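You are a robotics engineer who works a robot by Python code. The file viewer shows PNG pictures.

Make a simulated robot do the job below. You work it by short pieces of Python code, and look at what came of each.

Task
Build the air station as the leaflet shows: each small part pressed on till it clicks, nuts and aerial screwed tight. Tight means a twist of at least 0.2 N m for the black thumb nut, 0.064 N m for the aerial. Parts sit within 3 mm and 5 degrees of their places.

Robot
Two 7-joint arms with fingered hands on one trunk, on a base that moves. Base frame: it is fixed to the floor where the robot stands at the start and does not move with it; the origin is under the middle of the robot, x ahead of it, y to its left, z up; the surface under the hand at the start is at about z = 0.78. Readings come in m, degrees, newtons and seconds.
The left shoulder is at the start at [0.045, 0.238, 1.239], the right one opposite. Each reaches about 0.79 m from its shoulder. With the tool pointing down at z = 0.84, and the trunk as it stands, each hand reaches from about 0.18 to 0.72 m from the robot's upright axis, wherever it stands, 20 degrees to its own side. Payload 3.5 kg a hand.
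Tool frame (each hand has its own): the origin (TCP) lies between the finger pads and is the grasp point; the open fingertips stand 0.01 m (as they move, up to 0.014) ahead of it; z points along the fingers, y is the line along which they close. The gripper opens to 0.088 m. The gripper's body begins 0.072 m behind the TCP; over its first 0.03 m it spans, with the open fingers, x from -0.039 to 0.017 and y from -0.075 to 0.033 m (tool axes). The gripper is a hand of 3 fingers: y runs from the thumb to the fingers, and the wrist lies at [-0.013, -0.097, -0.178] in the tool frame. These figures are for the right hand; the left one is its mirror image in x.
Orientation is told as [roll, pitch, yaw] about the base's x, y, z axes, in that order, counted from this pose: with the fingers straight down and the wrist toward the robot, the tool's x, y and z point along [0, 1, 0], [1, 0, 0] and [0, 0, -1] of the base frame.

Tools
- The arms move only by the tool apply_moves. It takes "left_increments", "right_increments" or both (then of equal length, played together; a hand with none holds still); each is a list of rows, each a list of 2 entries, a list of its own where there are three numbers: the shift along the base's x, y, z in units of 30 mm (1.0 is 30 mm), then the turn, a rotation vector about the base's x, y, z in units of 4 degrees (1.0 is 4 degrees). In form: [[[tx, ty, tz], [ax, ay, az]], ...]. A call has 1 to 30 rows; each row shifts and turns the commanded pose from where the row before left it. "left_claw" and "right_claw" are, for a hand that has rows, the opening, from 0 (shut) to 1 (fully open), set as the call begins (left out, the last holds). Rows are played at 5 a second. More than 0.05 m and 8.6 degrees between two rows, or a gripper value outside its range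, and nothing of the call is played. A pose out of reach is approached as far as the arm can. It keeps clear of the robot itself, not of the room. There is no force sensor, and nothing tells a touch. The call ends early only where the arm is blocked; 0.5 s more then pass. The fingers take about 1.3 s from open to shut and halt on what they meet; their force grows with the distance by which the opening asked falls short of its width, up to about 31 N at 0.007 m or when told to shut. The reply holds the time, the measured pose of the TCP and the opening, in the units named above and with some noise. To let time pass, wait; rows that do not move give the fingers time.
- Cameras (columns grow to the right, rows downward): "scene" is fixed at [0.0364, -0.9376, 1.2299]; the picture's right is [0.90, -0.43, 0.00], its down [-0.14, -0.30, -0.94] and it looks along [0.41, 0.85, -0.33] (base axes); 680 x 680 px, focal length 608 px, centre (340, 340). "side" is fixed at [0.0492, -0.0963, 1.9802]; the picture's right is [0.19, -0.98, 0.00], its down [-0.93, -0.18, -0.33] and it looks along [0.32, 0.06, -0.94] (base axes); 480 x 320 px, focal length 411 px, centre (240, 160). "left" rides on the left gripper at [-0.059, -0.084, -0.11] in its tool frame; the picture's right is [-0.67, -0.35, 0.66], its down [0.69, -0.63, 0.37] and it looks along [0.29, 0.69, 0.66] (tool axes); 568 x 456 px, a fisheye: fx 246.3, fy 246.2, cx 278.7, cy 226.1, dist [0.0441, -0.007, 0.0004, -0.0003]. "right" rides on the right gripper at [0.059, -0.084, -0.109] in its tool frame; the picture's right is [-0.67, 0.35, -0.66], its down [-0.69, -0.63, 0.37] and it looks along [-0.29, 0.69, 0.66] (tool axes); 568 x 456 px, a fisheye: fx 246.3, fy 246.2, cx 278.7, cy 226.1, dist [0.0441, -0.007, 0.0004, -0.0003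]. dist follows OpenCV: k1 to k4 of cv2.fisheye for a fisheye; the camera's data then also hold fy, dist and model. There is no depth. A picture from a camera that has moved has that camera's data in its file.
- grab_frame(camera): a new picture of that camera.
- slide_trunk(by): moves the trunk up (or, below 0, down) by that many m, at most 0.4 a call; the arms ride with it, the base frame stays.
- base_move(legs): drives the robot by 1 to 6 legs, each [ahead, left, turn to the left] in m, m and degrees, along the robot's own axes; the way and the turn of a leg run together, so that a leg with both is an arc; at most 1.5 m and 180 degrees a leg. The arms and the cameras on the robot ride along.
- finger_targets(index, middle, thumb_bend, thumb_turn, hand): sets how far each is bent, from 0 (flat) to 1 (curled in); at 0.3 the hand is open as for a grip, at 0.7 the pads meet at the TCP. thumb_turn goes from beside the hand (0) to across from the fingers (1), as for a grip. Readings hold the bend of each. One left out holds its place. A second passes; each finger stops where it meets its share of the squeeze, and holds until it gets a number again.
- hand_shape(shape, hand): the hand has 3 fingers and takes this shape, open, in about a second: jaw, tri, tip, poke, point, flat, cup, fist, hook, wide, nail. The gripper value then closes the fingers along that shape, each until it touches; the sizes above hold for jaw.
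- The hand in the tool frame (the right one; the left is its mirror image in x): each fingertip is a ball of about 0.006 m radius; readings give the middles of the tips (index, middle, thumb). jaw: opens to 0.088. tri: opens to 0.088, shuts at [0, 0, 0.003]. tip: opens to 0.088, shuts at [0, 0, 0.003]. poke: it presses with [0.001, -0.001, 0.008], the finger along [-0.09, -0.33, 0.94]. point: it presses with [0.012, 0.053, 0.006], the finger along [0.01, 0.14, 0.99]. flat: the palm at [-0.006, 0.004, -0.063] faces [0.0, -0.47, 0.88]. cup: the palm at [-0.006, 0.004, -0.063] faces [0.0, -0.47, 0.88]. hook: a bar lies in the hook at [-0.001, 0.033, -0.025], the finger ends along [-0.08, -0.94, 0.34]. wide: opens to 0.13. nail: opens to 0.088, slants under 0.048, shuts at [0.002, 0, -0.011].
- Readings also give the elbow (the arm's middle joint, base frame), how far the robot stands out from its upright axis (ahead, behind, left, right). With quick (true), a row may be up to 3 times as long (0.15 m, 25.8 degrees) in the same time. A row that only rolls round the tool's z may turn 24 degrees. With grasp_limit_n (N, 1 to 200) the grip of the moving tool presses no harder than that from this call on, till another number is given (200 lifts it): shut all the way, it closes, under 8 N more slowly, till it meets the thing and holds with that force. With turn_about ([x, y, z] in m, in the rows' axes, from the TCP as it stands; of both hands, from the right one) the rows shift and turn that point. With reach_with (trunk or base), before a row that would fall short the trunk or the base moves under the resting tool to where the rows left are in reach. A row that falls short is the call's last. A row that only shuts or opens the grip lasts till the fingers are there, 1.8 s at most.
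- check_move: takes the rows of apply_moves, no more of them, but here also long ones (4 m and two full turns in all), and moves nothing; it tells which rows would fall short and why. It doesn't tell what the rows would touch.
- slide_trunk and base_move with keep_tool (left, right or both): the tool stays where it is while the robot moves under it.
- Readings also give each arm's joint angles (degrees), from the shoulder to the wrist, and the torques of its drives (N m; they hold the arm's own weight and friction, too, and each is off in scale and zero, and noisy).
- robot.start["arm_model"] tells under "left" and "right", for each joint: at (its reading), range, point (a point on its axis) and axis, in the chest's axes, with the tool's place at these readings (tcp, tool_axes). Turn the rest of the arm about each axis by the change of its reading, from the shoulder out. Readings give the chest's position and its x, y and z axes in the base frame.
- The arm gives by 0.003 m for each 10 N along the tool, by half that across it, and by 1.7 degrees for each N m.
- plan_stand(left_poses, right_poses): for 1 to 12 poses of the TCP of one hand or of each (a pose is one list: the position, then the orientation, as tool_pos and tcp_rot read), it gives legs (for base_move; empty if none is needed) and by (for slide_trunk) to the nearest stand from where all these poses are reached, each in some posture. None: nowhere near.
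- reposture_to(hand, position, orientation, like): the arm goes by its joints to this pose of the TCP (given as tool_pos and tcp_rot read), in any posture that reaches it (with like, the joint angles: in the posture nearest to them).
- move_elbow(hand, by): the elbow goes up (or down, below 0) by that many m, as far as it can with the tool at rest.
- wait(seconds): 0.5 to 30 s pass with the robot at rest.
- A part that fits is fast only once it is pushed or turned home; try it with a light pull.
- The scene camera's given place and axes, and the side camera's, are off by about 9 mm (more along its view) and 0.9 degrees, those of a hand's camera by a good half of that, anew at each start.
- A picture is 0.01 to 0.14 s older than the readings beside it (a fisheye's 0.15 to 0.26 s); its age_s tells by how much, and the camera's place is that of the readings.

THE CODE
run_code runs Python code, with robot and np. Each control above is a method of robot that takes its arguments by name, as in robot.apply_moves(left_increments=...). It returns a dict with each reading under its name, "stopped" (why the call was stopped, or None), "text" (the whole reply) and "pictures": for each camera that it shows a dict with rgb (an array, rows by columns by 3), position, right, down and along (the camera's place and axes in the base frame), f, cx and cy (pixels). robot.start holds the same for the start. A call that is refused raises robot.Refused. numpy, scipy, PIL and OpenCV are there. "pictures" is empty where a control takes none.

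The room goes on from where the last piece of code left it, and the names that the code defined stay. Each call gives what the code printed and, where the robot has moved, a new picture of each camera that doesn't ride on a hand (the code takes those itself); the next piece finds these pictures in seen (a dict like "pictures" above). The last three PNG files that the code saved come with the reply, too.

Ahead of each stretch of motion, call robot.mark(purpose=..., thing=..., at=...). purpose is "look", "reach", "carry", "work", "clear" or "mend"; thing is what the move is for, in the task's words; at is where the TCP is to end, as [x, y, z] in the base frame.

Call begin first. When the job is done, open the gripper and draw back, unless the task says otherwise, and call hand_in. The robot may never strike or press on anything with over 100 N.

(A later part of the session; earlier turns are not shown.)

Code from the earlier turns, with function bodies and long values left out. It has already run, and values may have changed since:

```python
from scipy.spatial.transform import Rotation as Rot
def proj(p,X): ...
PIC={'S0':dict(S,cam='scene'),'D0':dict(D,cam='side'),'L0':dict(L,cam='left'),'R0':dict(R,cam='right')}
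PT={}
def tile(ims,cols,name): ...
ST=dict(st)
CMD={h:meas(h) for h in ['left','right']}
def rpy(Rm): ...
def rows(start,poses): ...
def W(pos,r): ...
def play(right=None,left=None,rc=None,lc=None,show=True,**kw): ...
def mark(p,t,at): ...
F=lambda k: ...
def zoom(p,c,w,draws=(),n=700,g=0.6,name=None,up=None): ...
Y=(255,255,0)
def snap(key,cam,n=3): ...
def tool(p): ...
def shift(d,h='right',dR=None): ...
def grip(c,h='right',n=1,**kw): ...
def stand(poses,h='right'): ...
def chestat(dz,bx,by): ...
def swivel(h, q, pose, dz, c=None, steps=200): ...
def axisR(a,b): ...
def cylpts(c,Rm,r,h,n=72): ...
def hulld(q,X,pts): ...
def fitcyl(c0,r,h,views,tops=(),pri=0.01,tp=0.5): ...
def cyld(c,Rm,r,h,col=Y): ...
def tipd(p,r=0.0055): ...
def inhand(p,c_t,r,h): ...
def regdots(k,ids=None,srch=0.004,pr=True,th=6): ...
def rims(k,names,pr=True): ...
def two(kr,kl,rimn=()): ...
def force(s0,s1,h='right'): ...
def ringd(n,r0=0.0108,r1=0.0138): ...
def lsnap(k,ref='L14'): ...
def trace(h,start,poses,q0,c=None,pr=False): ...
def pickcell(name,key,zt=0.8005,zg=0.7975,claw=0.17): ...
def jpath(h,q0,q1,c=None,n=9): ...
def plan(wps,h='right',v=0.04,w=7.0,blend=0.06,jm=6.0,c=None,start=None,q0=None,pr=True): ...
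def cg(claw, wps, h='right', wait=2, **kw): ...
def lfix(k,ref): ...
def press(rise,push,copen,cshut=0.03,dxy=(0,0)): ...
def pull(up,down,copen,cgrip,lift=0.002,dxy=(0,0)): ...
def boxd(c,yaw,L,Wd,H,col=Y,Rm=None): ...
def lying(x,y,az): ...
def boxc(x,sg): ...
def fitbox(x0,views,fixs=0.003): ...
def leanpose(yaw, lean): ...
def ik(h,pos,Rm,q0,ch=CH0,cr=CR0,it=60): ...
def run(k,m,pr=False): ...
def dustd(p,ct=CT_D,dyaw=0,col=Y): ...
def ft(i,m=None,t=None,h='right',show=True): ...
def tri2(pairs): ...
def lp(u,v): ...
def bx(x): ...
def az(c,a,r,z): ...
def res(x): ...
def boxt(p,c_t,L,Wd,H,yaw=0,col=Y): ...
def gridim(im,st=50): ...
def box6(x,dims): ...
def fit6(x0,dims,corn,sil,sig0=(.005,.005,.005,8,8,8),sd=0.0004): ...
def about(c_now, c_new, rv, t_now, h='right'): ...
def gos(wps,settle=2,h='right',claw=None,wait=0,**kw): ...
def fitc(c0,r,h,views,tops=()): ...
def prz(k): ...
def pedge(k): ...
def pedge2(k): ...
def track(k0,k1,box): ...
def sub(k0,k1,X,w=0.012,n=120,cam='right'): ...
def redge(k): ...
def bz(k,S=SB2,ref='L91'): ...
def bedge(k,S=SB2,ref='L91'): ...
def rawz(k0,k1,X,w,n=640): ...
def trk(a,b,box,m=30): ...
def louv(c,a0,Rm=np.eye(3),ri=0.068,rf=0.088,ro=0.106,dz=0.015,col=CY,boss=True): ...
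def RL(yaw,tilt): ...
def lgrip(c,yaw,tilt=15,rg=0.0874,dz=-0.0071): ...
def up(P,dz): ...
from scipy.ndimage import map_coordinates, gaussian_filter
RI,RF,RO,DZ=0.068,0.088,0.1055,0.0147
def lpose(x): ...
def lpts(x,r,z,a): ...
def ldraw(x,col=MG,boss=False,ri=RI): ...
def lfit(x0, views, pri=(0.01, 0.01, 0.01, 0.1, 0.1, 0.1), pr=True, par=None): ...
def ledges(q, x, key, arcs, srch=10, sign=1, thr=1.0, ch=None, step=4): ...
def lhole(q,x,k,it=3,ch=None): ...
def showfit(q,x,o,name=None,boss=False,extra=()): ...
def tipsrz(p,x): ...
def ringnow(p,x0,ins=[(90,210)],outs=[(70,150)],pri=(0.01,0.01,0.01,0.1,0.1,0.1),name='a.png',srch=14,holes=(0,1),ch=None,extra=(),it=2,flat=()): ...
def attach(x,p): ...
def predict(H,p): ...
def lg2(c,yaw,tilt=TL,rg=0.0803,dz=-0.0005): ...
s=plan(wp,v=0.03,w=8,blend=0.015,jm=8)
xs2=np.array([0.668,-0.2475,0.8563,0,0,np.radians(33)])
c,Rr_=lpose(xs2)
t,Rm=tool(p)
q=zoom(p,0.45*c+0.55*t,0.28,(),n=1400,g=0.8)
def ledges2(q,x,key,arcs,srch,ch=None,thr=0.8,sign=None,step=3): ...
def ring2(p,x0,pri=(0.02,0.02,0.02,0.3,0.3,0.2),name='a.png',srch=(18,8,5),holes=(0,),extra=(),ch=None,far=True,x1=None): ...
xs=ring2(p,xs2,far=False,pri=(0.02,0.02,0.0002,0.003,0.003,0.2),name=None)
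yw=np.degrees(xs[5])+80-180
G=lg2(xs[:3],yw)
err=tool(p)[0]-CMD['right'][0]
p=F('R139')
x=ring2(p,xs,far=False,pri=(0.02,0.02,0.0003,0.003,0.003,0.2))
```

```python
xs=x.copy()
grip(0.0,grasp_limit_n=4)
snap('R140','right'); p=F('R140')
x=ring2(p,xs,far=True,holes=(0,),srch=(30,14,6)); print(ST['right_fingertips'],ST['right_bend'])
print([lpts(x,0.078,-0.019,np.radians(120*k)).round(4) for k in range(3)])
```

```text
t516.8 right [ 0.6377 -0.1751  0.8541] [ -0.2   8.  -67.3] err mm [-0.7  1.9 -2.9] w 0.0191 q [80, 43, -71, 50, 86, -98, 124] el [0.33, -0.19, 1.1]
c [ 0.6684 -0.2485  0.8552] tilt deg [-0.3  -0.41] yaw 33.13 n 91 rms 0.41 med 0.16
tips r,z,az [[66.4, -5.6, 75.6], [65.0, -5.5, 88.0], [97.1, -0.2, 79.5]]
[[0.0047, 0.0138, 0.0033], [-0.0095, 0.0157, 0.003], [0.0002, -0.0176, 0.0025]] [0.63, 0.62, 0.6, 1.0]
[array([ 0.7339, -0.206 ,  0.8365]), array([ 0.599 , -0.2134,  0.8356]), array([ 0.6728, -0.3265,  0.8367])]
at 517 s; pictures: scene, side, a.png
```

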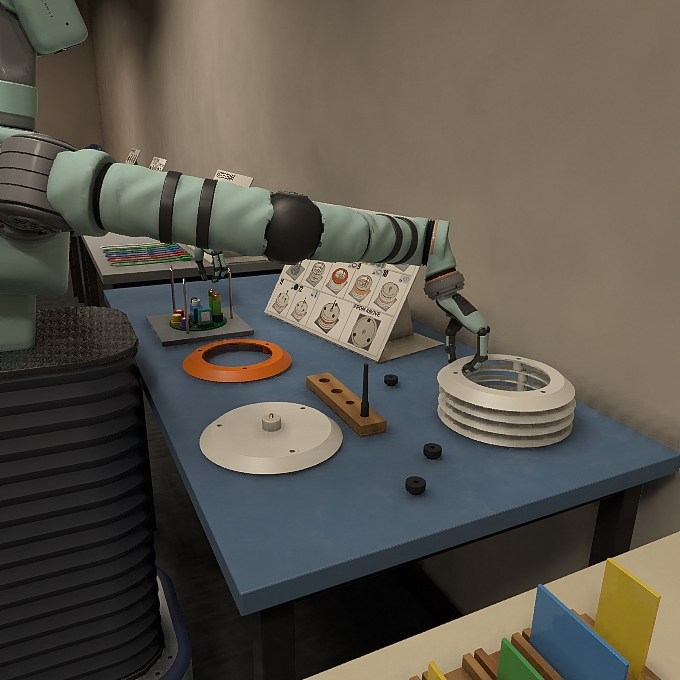

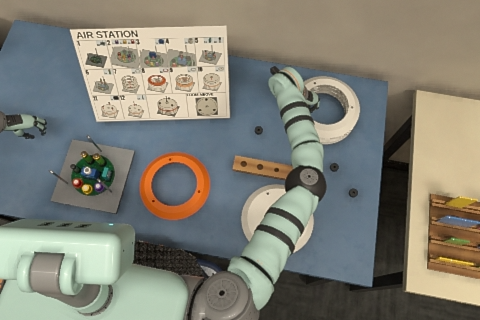

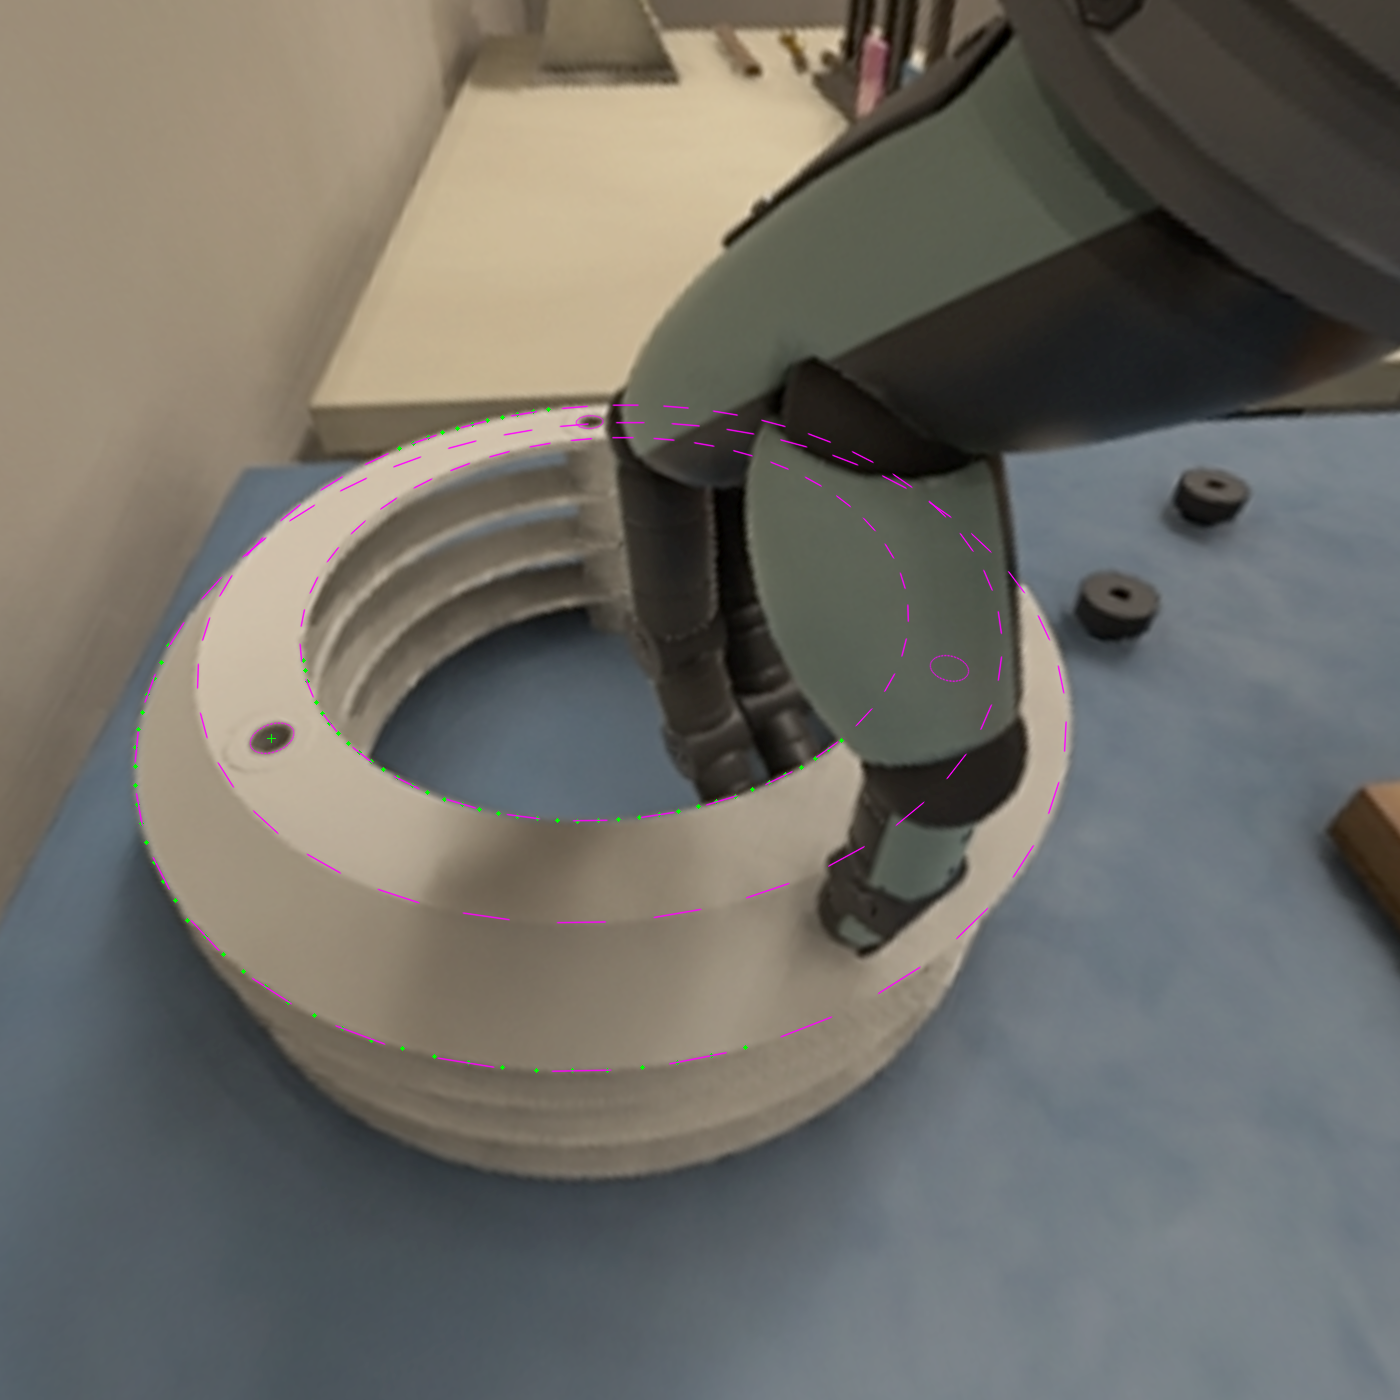

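```python
mark('carry','white louvre',lg2((0.336,0.40,0.825),20)[0])
H=attach(x,p)
gos([shift([0,0,0.012])],settle=2,v=0.004,ease=False)
snap('R141','right'); p=F('R141')
x=ring2(p,predict(H,p),far=True,holes=(0,),srch=(40,20,10,6)); print(ST['right_fingertips'],ST['right_bend'])
print([lpts(x,0.078,-0.019,np.radians(120*k)).round(4) for k in range(3)])
```

```text
t517.9 right [ 0.6388 -0.1753  0.8691] [ -0.1   7.9 -67.8] err mm [0.4 1.7 0.1] w 0.0194 q [80, 44, -70, 51, 88, -100, 125] el [0.33, -0.2, 1.11]
c [ 0.6694 -0.2497  0.8644] tilt deg [ 3.37 -0.73] yaw 31.95 n 83 rms 1.27 med 0.84
tips r,z,az [[66.7, -4.4, 76.7], [65.4, -3.8, 89.1], [97.8, -0.7, 80.4]]
[[0.0047, 0.0138, 0.0033], [-0.0095, 0.0157, 0.003], [0.0002, -0.0176, 0.0025]] [0.63, 0.62, 0.6, 1.0]
[array([ 0.7358, -0.2074,  0.8487]), array([ 0.6008, -0.2119,  0.8467]), array([ 0.6723, -0.3264,  0.8409])]
at 518 s; pictures: scene, side, a.png
```

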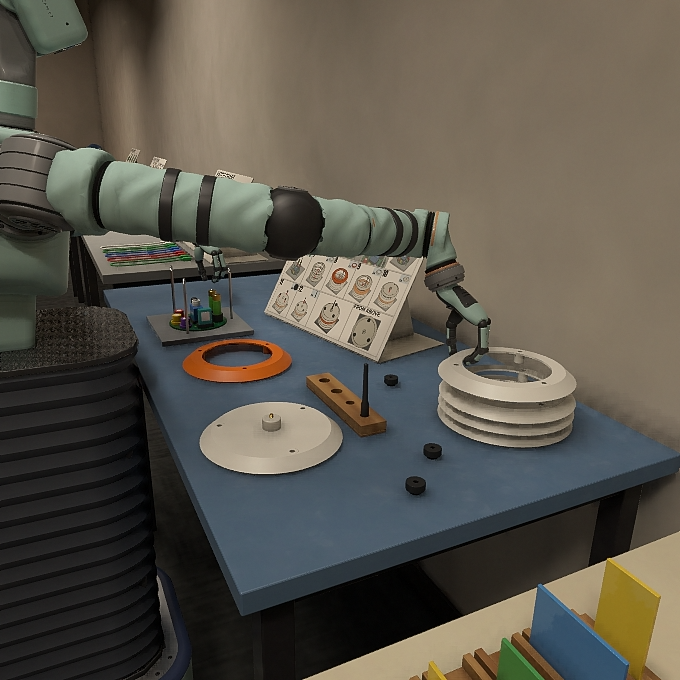

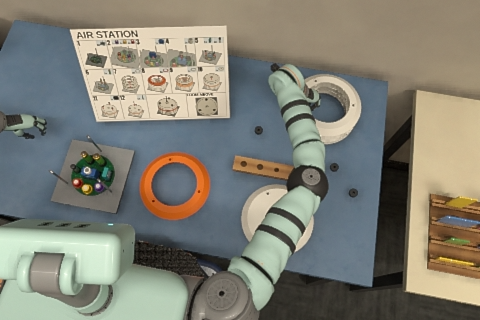

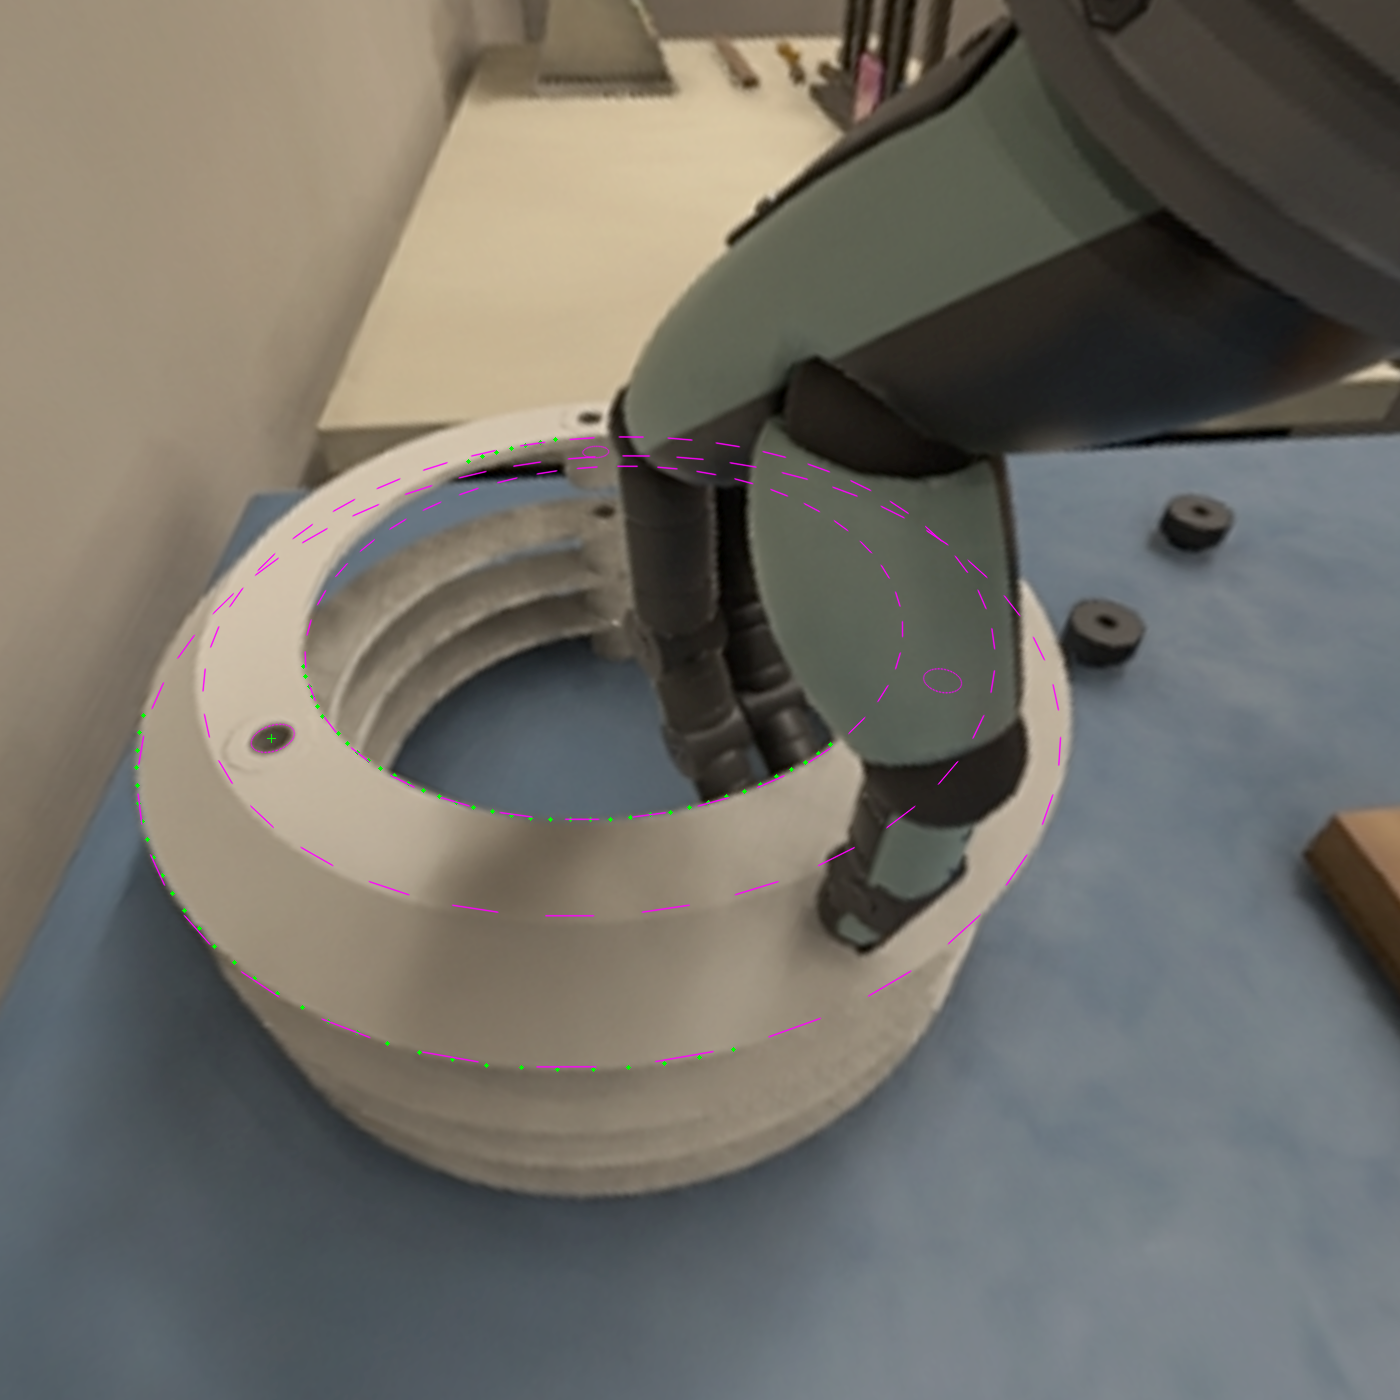

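```python
x=ring2(p,predict(H,p),far=True,holes=(0,2),srch=(8,5),name=None); H1=attach(x,p); print(H[0],H1[0])
def held(H,c,yaw):
    # commanded tool pose that puts the held ring level at c with ring yaw (deg)
    Rm=Rot.from_euler('z',yaw,degrees=True).as_matrix()@H[1].T
    return (np.array(c,float)-Rm@H[0],Rm)
H=H1; y_=np.degrees(x[5])
wR=[held(H,(x[0],x[1],0.935),y_),held(H,(0.57,-0.06,0.96),y_+38),held(H,(0.44,0.24,0.965),112),held(H,(0.336,0.40,0.965),120),held(H,(0.336,0.40,0.946),120)]
sR=plan(wR,v=0.032,w=5,blend=0.04); print(sR[-1][0],rpy(sR[-1][1]))
print(robot.check_move(right_increments=rows(CMD['right'],wR+[held(H,(0.336,0.40,0.825),120)]))['text'][:300])
LV=W((0.427,0.547,0.880),(0,-40,-75))
wL=[LV]
sL=plan(wL,h='left',v=0.02,w=5)
print(robot.check_move(left_increments=rows(CMD['left'],sL))['text'][:400]); print(LV[0]+LV[1]@np.array([-0.059,-0.084,-0.11]))
```

```text
c [ 0.6691 -0.2491  0.87  ] tilt deg [-0.63  0.05] yaw 32.47 n 94 rms 2.60 med 0.25
tips r,z,az [[66.3, -5.9, 76.1], [65.0, -5.9, 88.5], [97.1, -0.5, 79.9]]
[-0.0001  0.0784 -0.0119] [ 0.0004  0.0784 -0.0122]
rows 30 q2 max 59 q range [80, -4, -74, 51, 88, -116, 124] [105, 59, -68, 118, 100, -100, 138] end [103, -4, -74, 96, 97, -115, 137] ikerr 0.0001 elbow z min 1.11 end el [0.32 0.07 1.14]
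[0.2615 0.3728 0.9454] [ 0.2254  8.3935 19.851 ]
every row is in reach
right fingertips at the last pose, as now bent (base frame): [[0.272, 0.384, 0.818], [0.278, 0.371, 0.817], [0.245, 0.369, 0.823]]
rows 12 q2 max 63 q range [8, 48, 7, 69, 115, -117, -47] [20, 63, 14, 98, 159, -86, -21] end [20, 48, 14, 69, 159, -117, -47] ikerr 0.0000 elbow z min 0.95 end el [0.13 0.62 0.95]
every row is in reach
left fingertips at the last pose, as now bent (base frame): [[0.425, 0.533, 0.887], [0.438, 0.537, 0.887], [0.423, 0.557, 0.867]]
[0.3351 0.6622 0.9103]
at 518 s; pictures: scene, side
```

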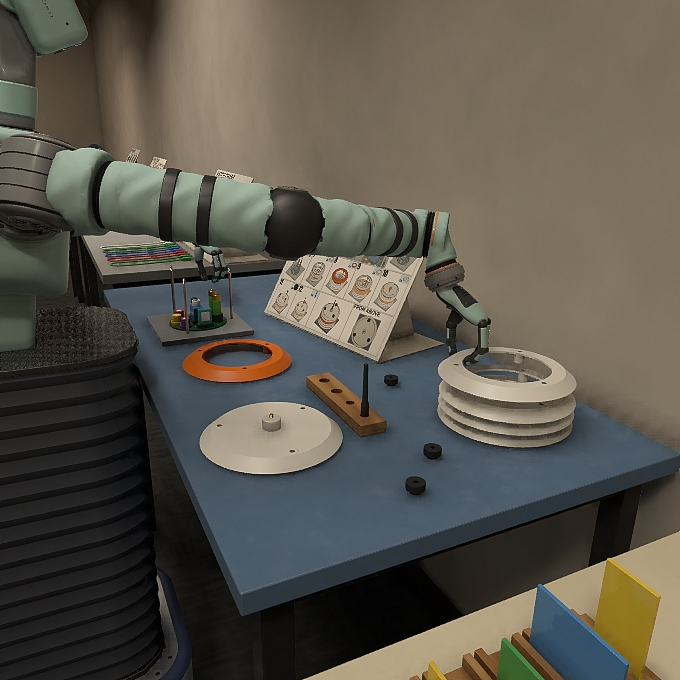

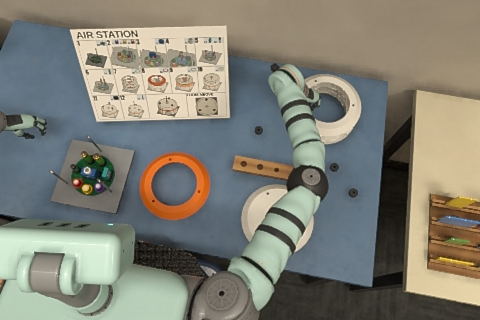

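```python
play(right=sR,left=sL)
play(right=[sR[-1]]*2,show=False)
snap('R142','right'); snap('L109','left'); p=F('R142')
x=ring2(p,predict(H,p),far=True,holes=(0,2),srch=(10,5),extra=[('line',np.array([PT[k+'0'],PT[k]]),Y) for k in ('rodA','rodB','rodC')]); print(attach(x,p)[0])
ql=zoom(F('L109'),np.array([0.345,0.40,0.885]),0.28,(),n=1400,g=0.7)
showfit(ql,x,{},'b.png',boss=True,extra=[('line',np.array([PT[k+'0'],PT[k]]),Y) for k in ('rodA','rodB','rodC')]);
```

```text
t525.0 right [0.2611 0.3759 0.9431] [ 0.   8.6 19.5] err mm [-0.4  3.1 -2.3] w 0.0177 q [108, -3, -77, 95, 99, -108, 137] el [0.31, 0.08, 1.17]
t525.0 left [0.4268 0.5464 0.8805] [  0.  -40.2 -75.1] err mm [-0.2 -0.6  0.5] w 0.0173 q [18, 52, 10, 70, 161, -112, -50] el [0.12, 0.63, 0.96]
c [0.3349 0.4024 0.9427] tilt deg [0.77 1.47] yaw 117.11 n 74 rms 2.37 med 0.47
tips r,z,az [[67.0, -6.9, 78.1], [64.5, -5.6, 90.9], [96.2, -0.6, 81.8]]
[-0.0001  0.0782 -0.0111]
at 526 s; pictures: scene, side, a.png, b.png
```

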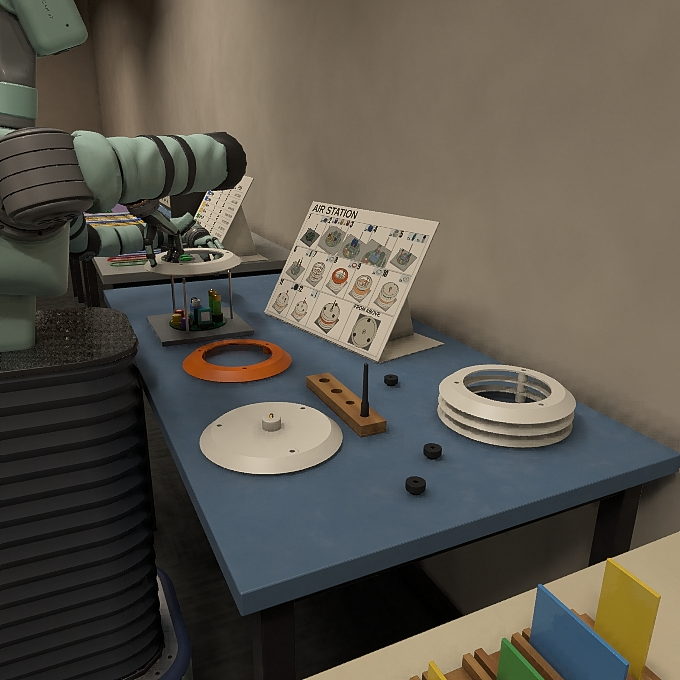

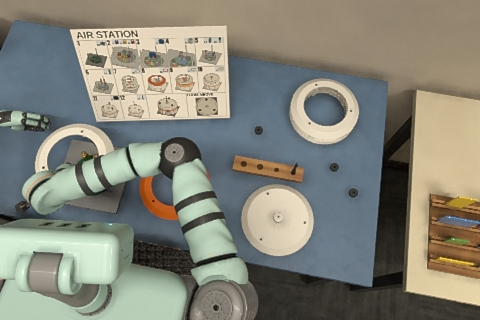

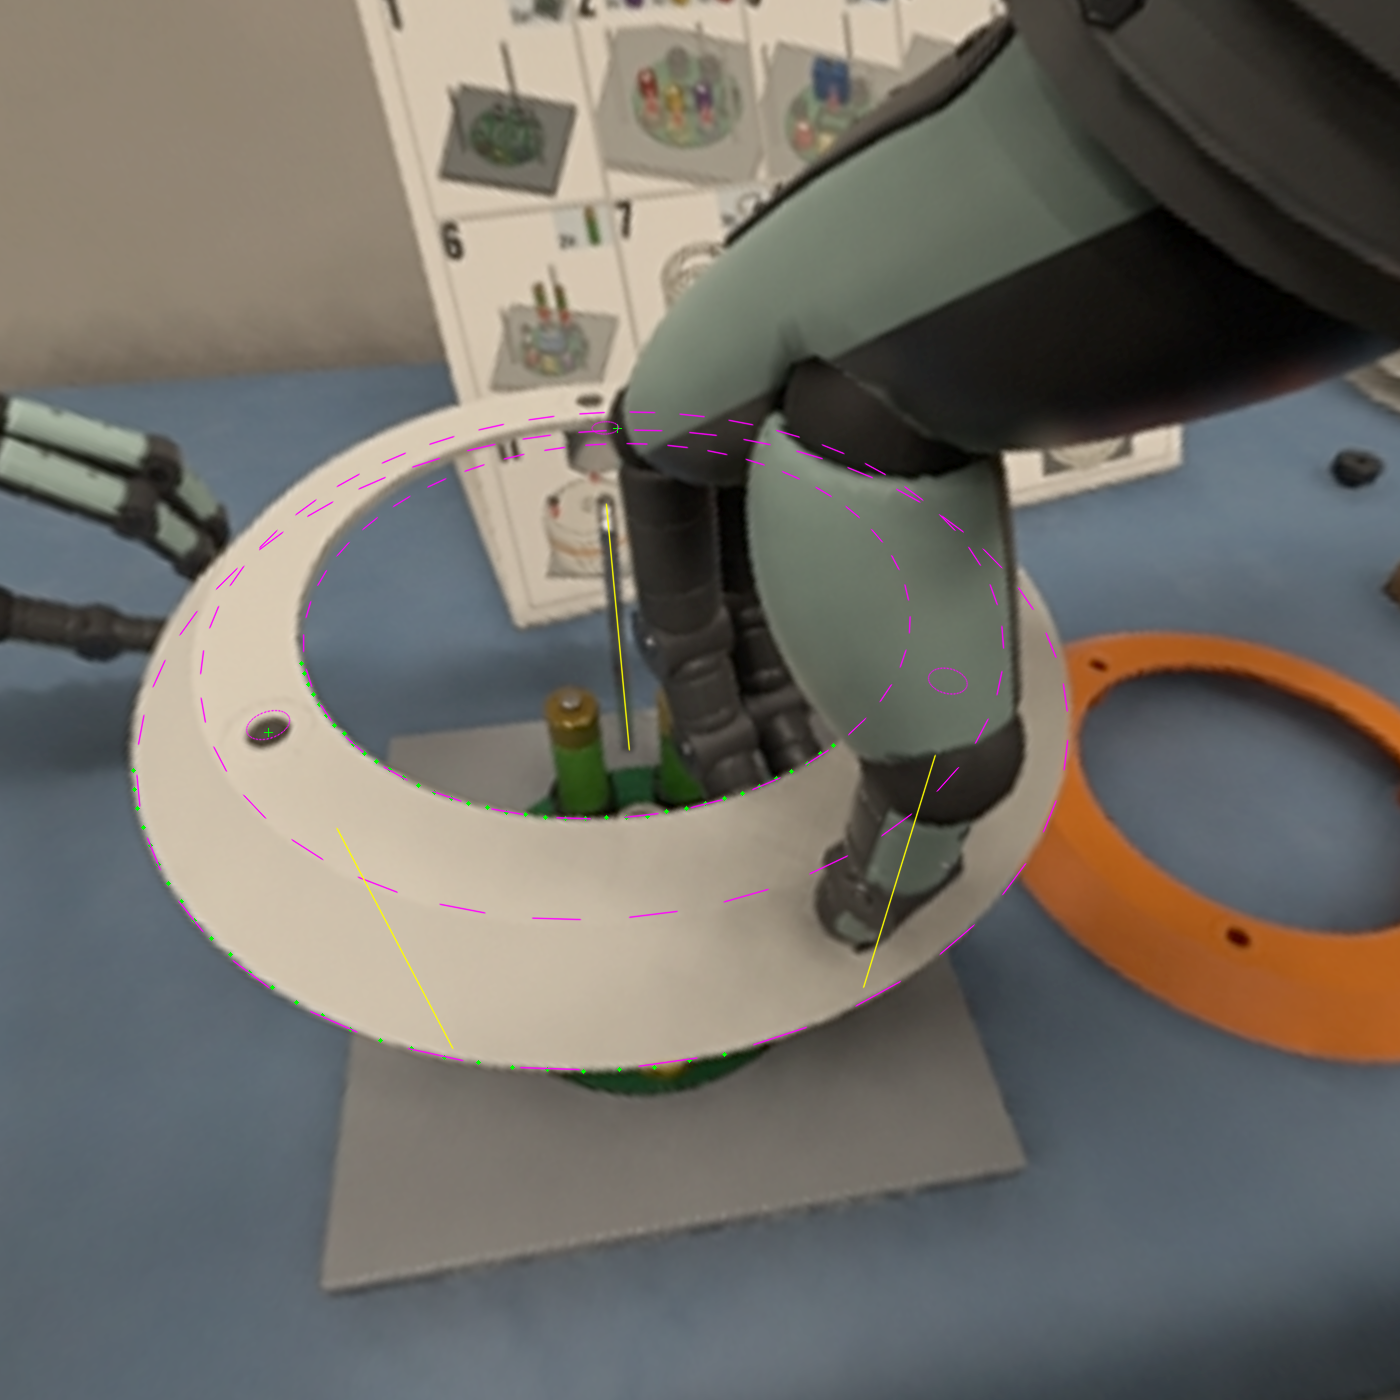

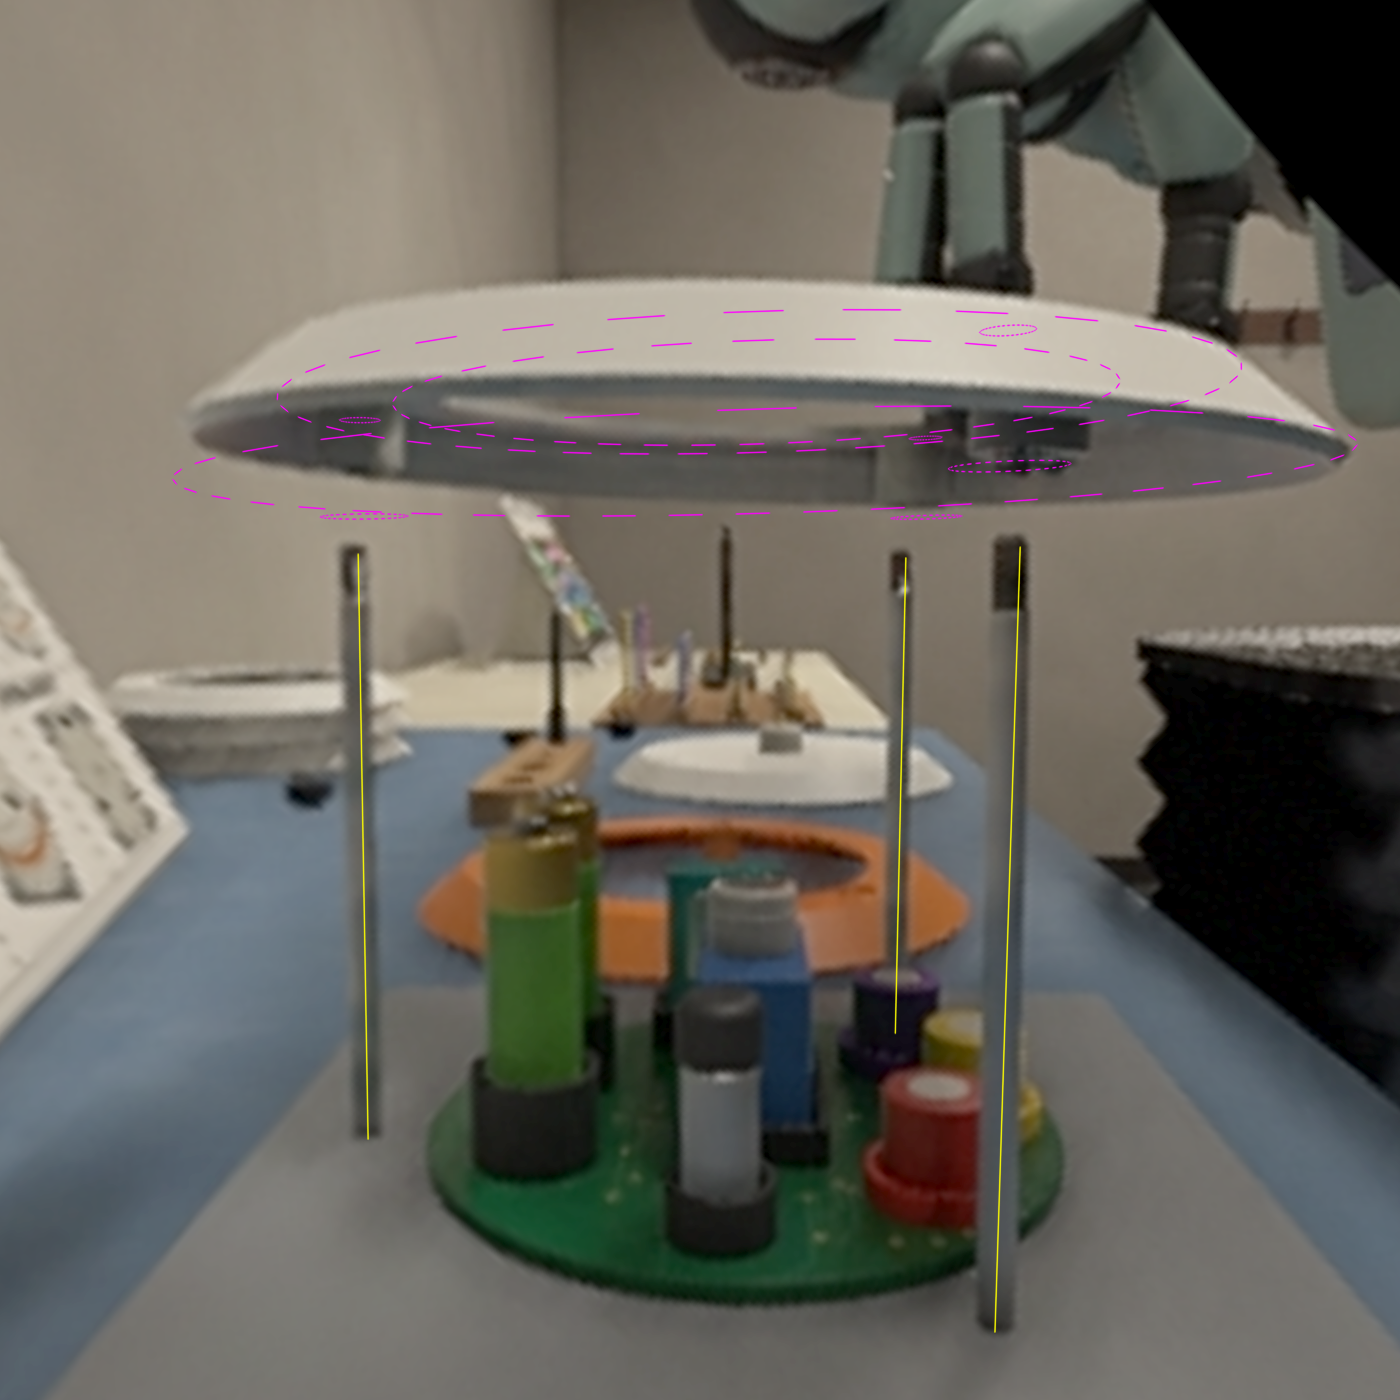

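```python
RC=np.array([0.3363,0.3999]); ROD={k:np.array([*(RC+0.078*np.array([np.cos(np.radians(a)),np.sin(np.radians(a))])),0]) for k,a in (('A',120),('B',240),('C',0))}; print(ROD)
ZR=0.9150
def moved(p,d):
    q=dict(p); Rm=Rot.from_rotvec(d[3:]).as_matrix(); q['position']=p['position']+d[:3]
    for a in ('right','down','along'): q[a]=Rm@np.array(p[a])
    return q
pl_=F('L109')
ims=[zoom(pl_,ROD[k]+[0,0,z],0.03,[('line',np.array([ROD[k]+[0,0,0.792],ROD[k]+[0,0,ZR]]),Y)],n=500,g=0.6)['im'] for z in (0.915,0.797) for k in 'CBA']
tile(ims,3,'a.png')
ims=[zoom(p,X,0.04,[('line',np.array([ROD['C']+[0,0,0.792],ROD['C']+[0,0,ZR]]),Y),('pt',PT['pl2'],Y),('pt',PT['pl3'],Y),('pt',np.array([0.3755,0.4195,0.8643]),Y)],n=500,g=0.6)['im'] for X in (ROD['C']+[0,0,0.92],ROD['C']+[0,0,0.80],np.array([0.3755,0.4195,0.8643]),PT['pl2'],PT['pl3'])]
tile(ims,3,'b.png')
```

```text
{'A': array([0.2973, 0.4674, 0.    ]), 'B': array([0.2973, 0.3324, 0.    ]), 'C': array([0.4143, 0.3999, 0.    ])}
at 526 s; pictures: a.png, b.png
```

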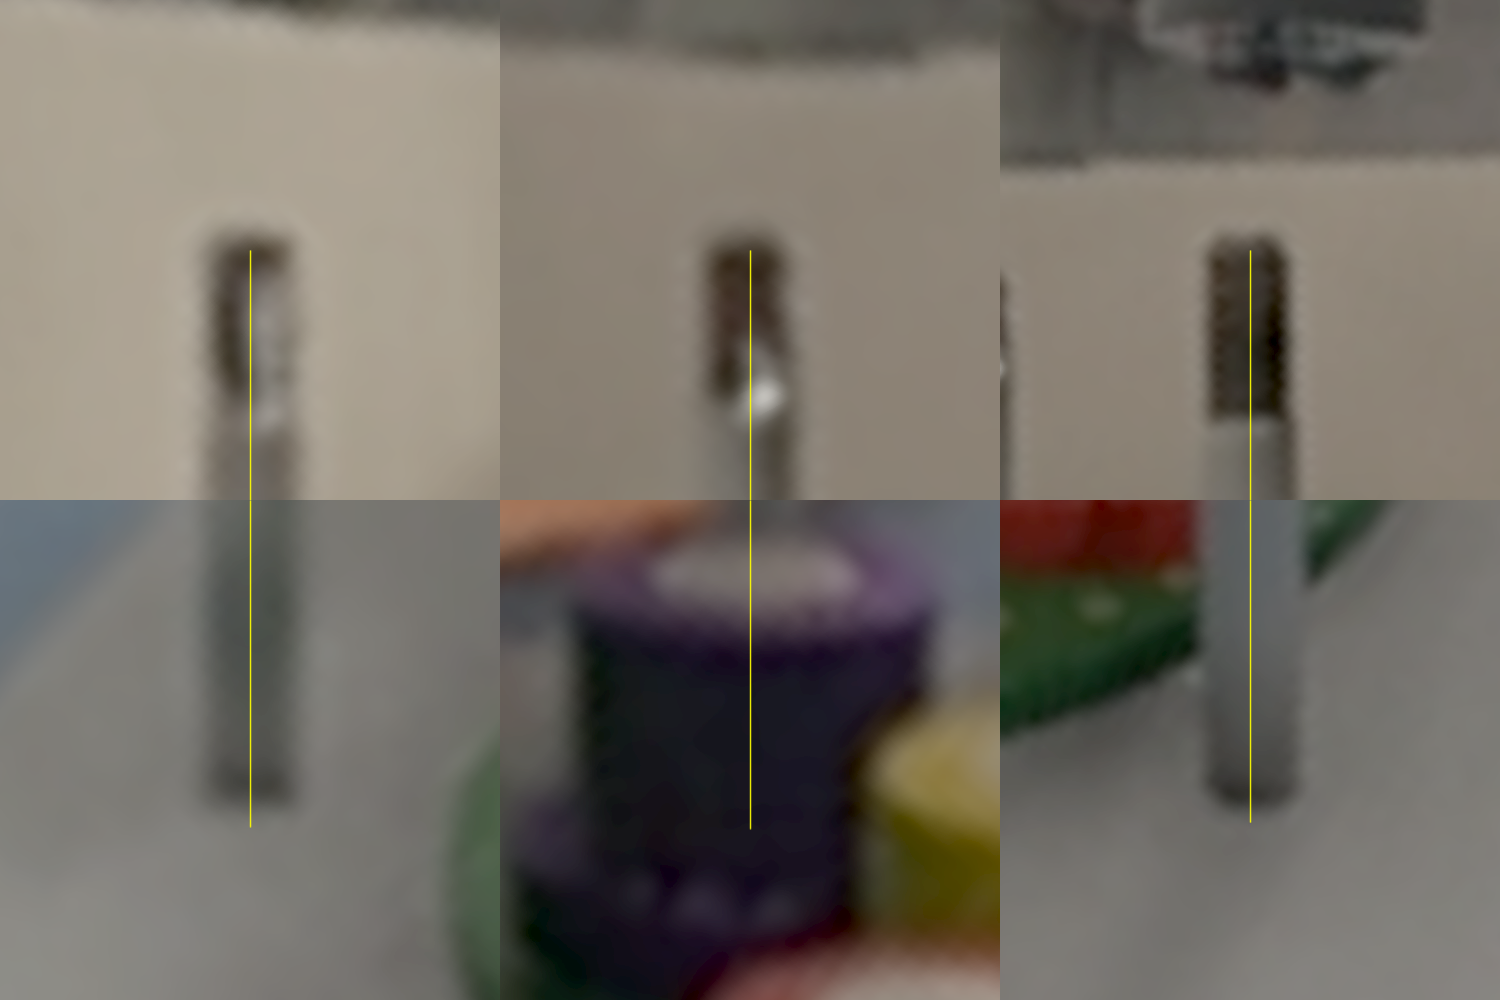

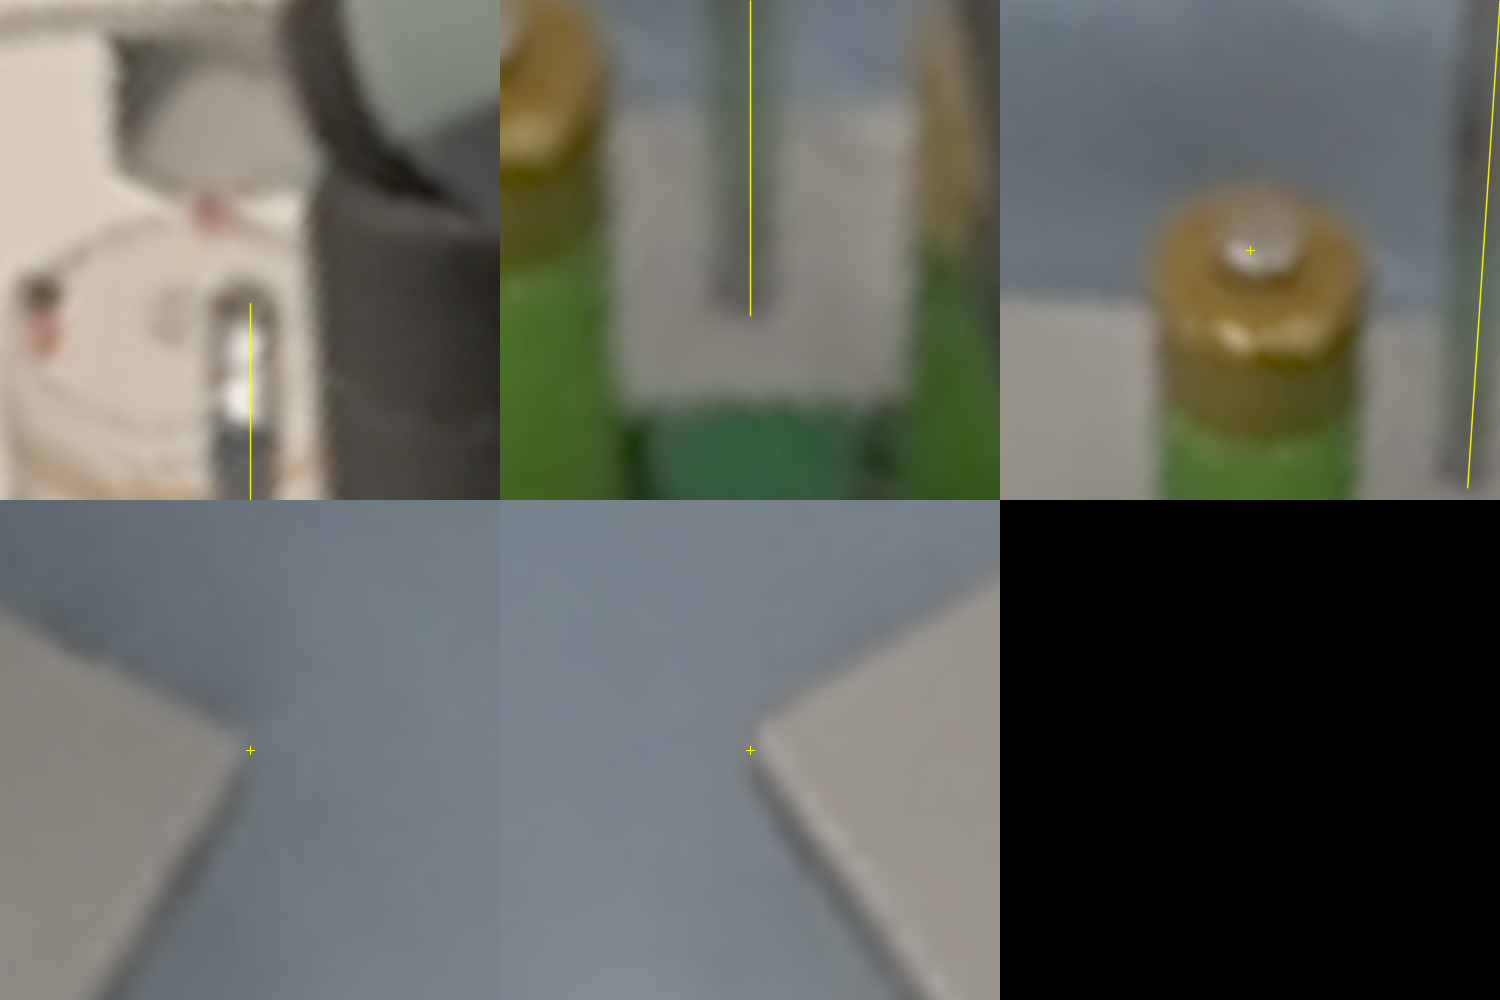

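```python
ZR=0.9143
LREF=moved(F('L109'),np.array([0,0,-0.0013,0,0,0]))
def lpic(k):
    q=dict(LREF); q['rgb']=PIC[k]['rgb']; return q
RODS=[('line',np.array([ROD[k]+[0,0,0.7925],ROD[k]+[0,0,ZR]]),Y) for k in 'ABC']
def views(kr,kl,x0,dr=np.zeros(6)):
    p=moved(F(kr),dr); c,Rr_=lpose(x0); t,Rm=tool(F(kr)); qr=zoom(p,0.45*c+0.55*t,0.28,(),n=1400,g=0.8)
    ql=zoom(lpic(kl),np.array([0.340,0.40,0.885]),0.28,(),n=1400,g=0.7); v=Rr_.T@(t-c)
    return qr,ql,np.degrees(np.arctan2(v[1],v[0]))
def ring3(kr,kl,x0,srch=(10,5),dr=np.zeros(6),holes=(0,2),show=True,ch=None,hp=None,lsign=1,far=True):
    qr,ql,ah=views(kr,kl,x0,dr); x=np.array(x0)
    for i,sr in enumerate(srch):
        o={'in':ledges2(qr,x,'in',[(ah-95,ah+18)],sr),'out':ledges2(qr,x,'out',[(ah-115,ah-12)],sr),'holes':hp if (hp and i==0) else {k:lhole(qr,x,k,ch=ch) for k in holes}}
        if far: o['flat']=ledges2(qr,x,'flat',[(ah-192,ah-160)],sr)
        al=90-np.degrees(x[5])
        ol={'out':ledges(ql,x,'out',[(al-60,al+60)],srch=sr,sign=lsign,ch=ch),'flat':ledges2(ql,x,'flat',[(al-55,al+15)],sr)}
        x=lfit(x0,[(qr,o,1.5),(ql,ol,2.0)],pri=(0.02,0.02,0.02,0.3,0.3,0.2),pr=i==len(srch)-1)
    B=[lpts(x,0.078,-0.019,np.radians(120*k)) for k in range(3)]
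    for b in B:
        k=min(ROD,key=lambda k:np.linalg.norm((ROD[k]-b)[:2])); print(k,'boss-rod mm',((b-ROD[k]-[0,0,ZR])*1000).round(1))
    if show: showfit(qr,x,o,'a.png',boss=True,extra=RODS); showfit(ql,x,ol,'b.png',boss=True,extra=RODS)
    return x
q0=ring2.q; ql0=zoom(F('L109'),np.array([0.345,0.40,0.885]),0.28,(),n=1400,g=0.7)
o=dict(ring2.o); o.pop('flat'); o['holes']={0:np.array([268.,732]),2:np.array([589.,401])}
x1=lfit(x,[(q0,o,1.5),(ql0,{'out':np.array([(186,420),(400,380),(700,375),(1000,390),(1250,415),(1355,452)],float)},3.0)],pri=(0.02,0.02,0.02,0.3,0.3,0.2))
DR=np.array([0,-0.0005,-0.0008,0,0,0])
x=ring3('R142','L109',x1,dr=DR)
```

```text
c [0.3345 0.4025 0.9468] tilt deg [ 0.47 -1.7 ] yaw 119.88 n 80 rms 0.67 med 0.23
c [0.3347 0.4021 0.9458] tilt deg [ 0.42 -1.75] yaw 119.07 n 142 rms 1.37 med 0.29
A boss-rod mm [ 0.   3.  11.9]
B boss-rod mm [-2.1  3.  10.8]
C boss-rod mm [-1.1  1.1 14.9]
at 526 s; pictures: a.png, b.png
```

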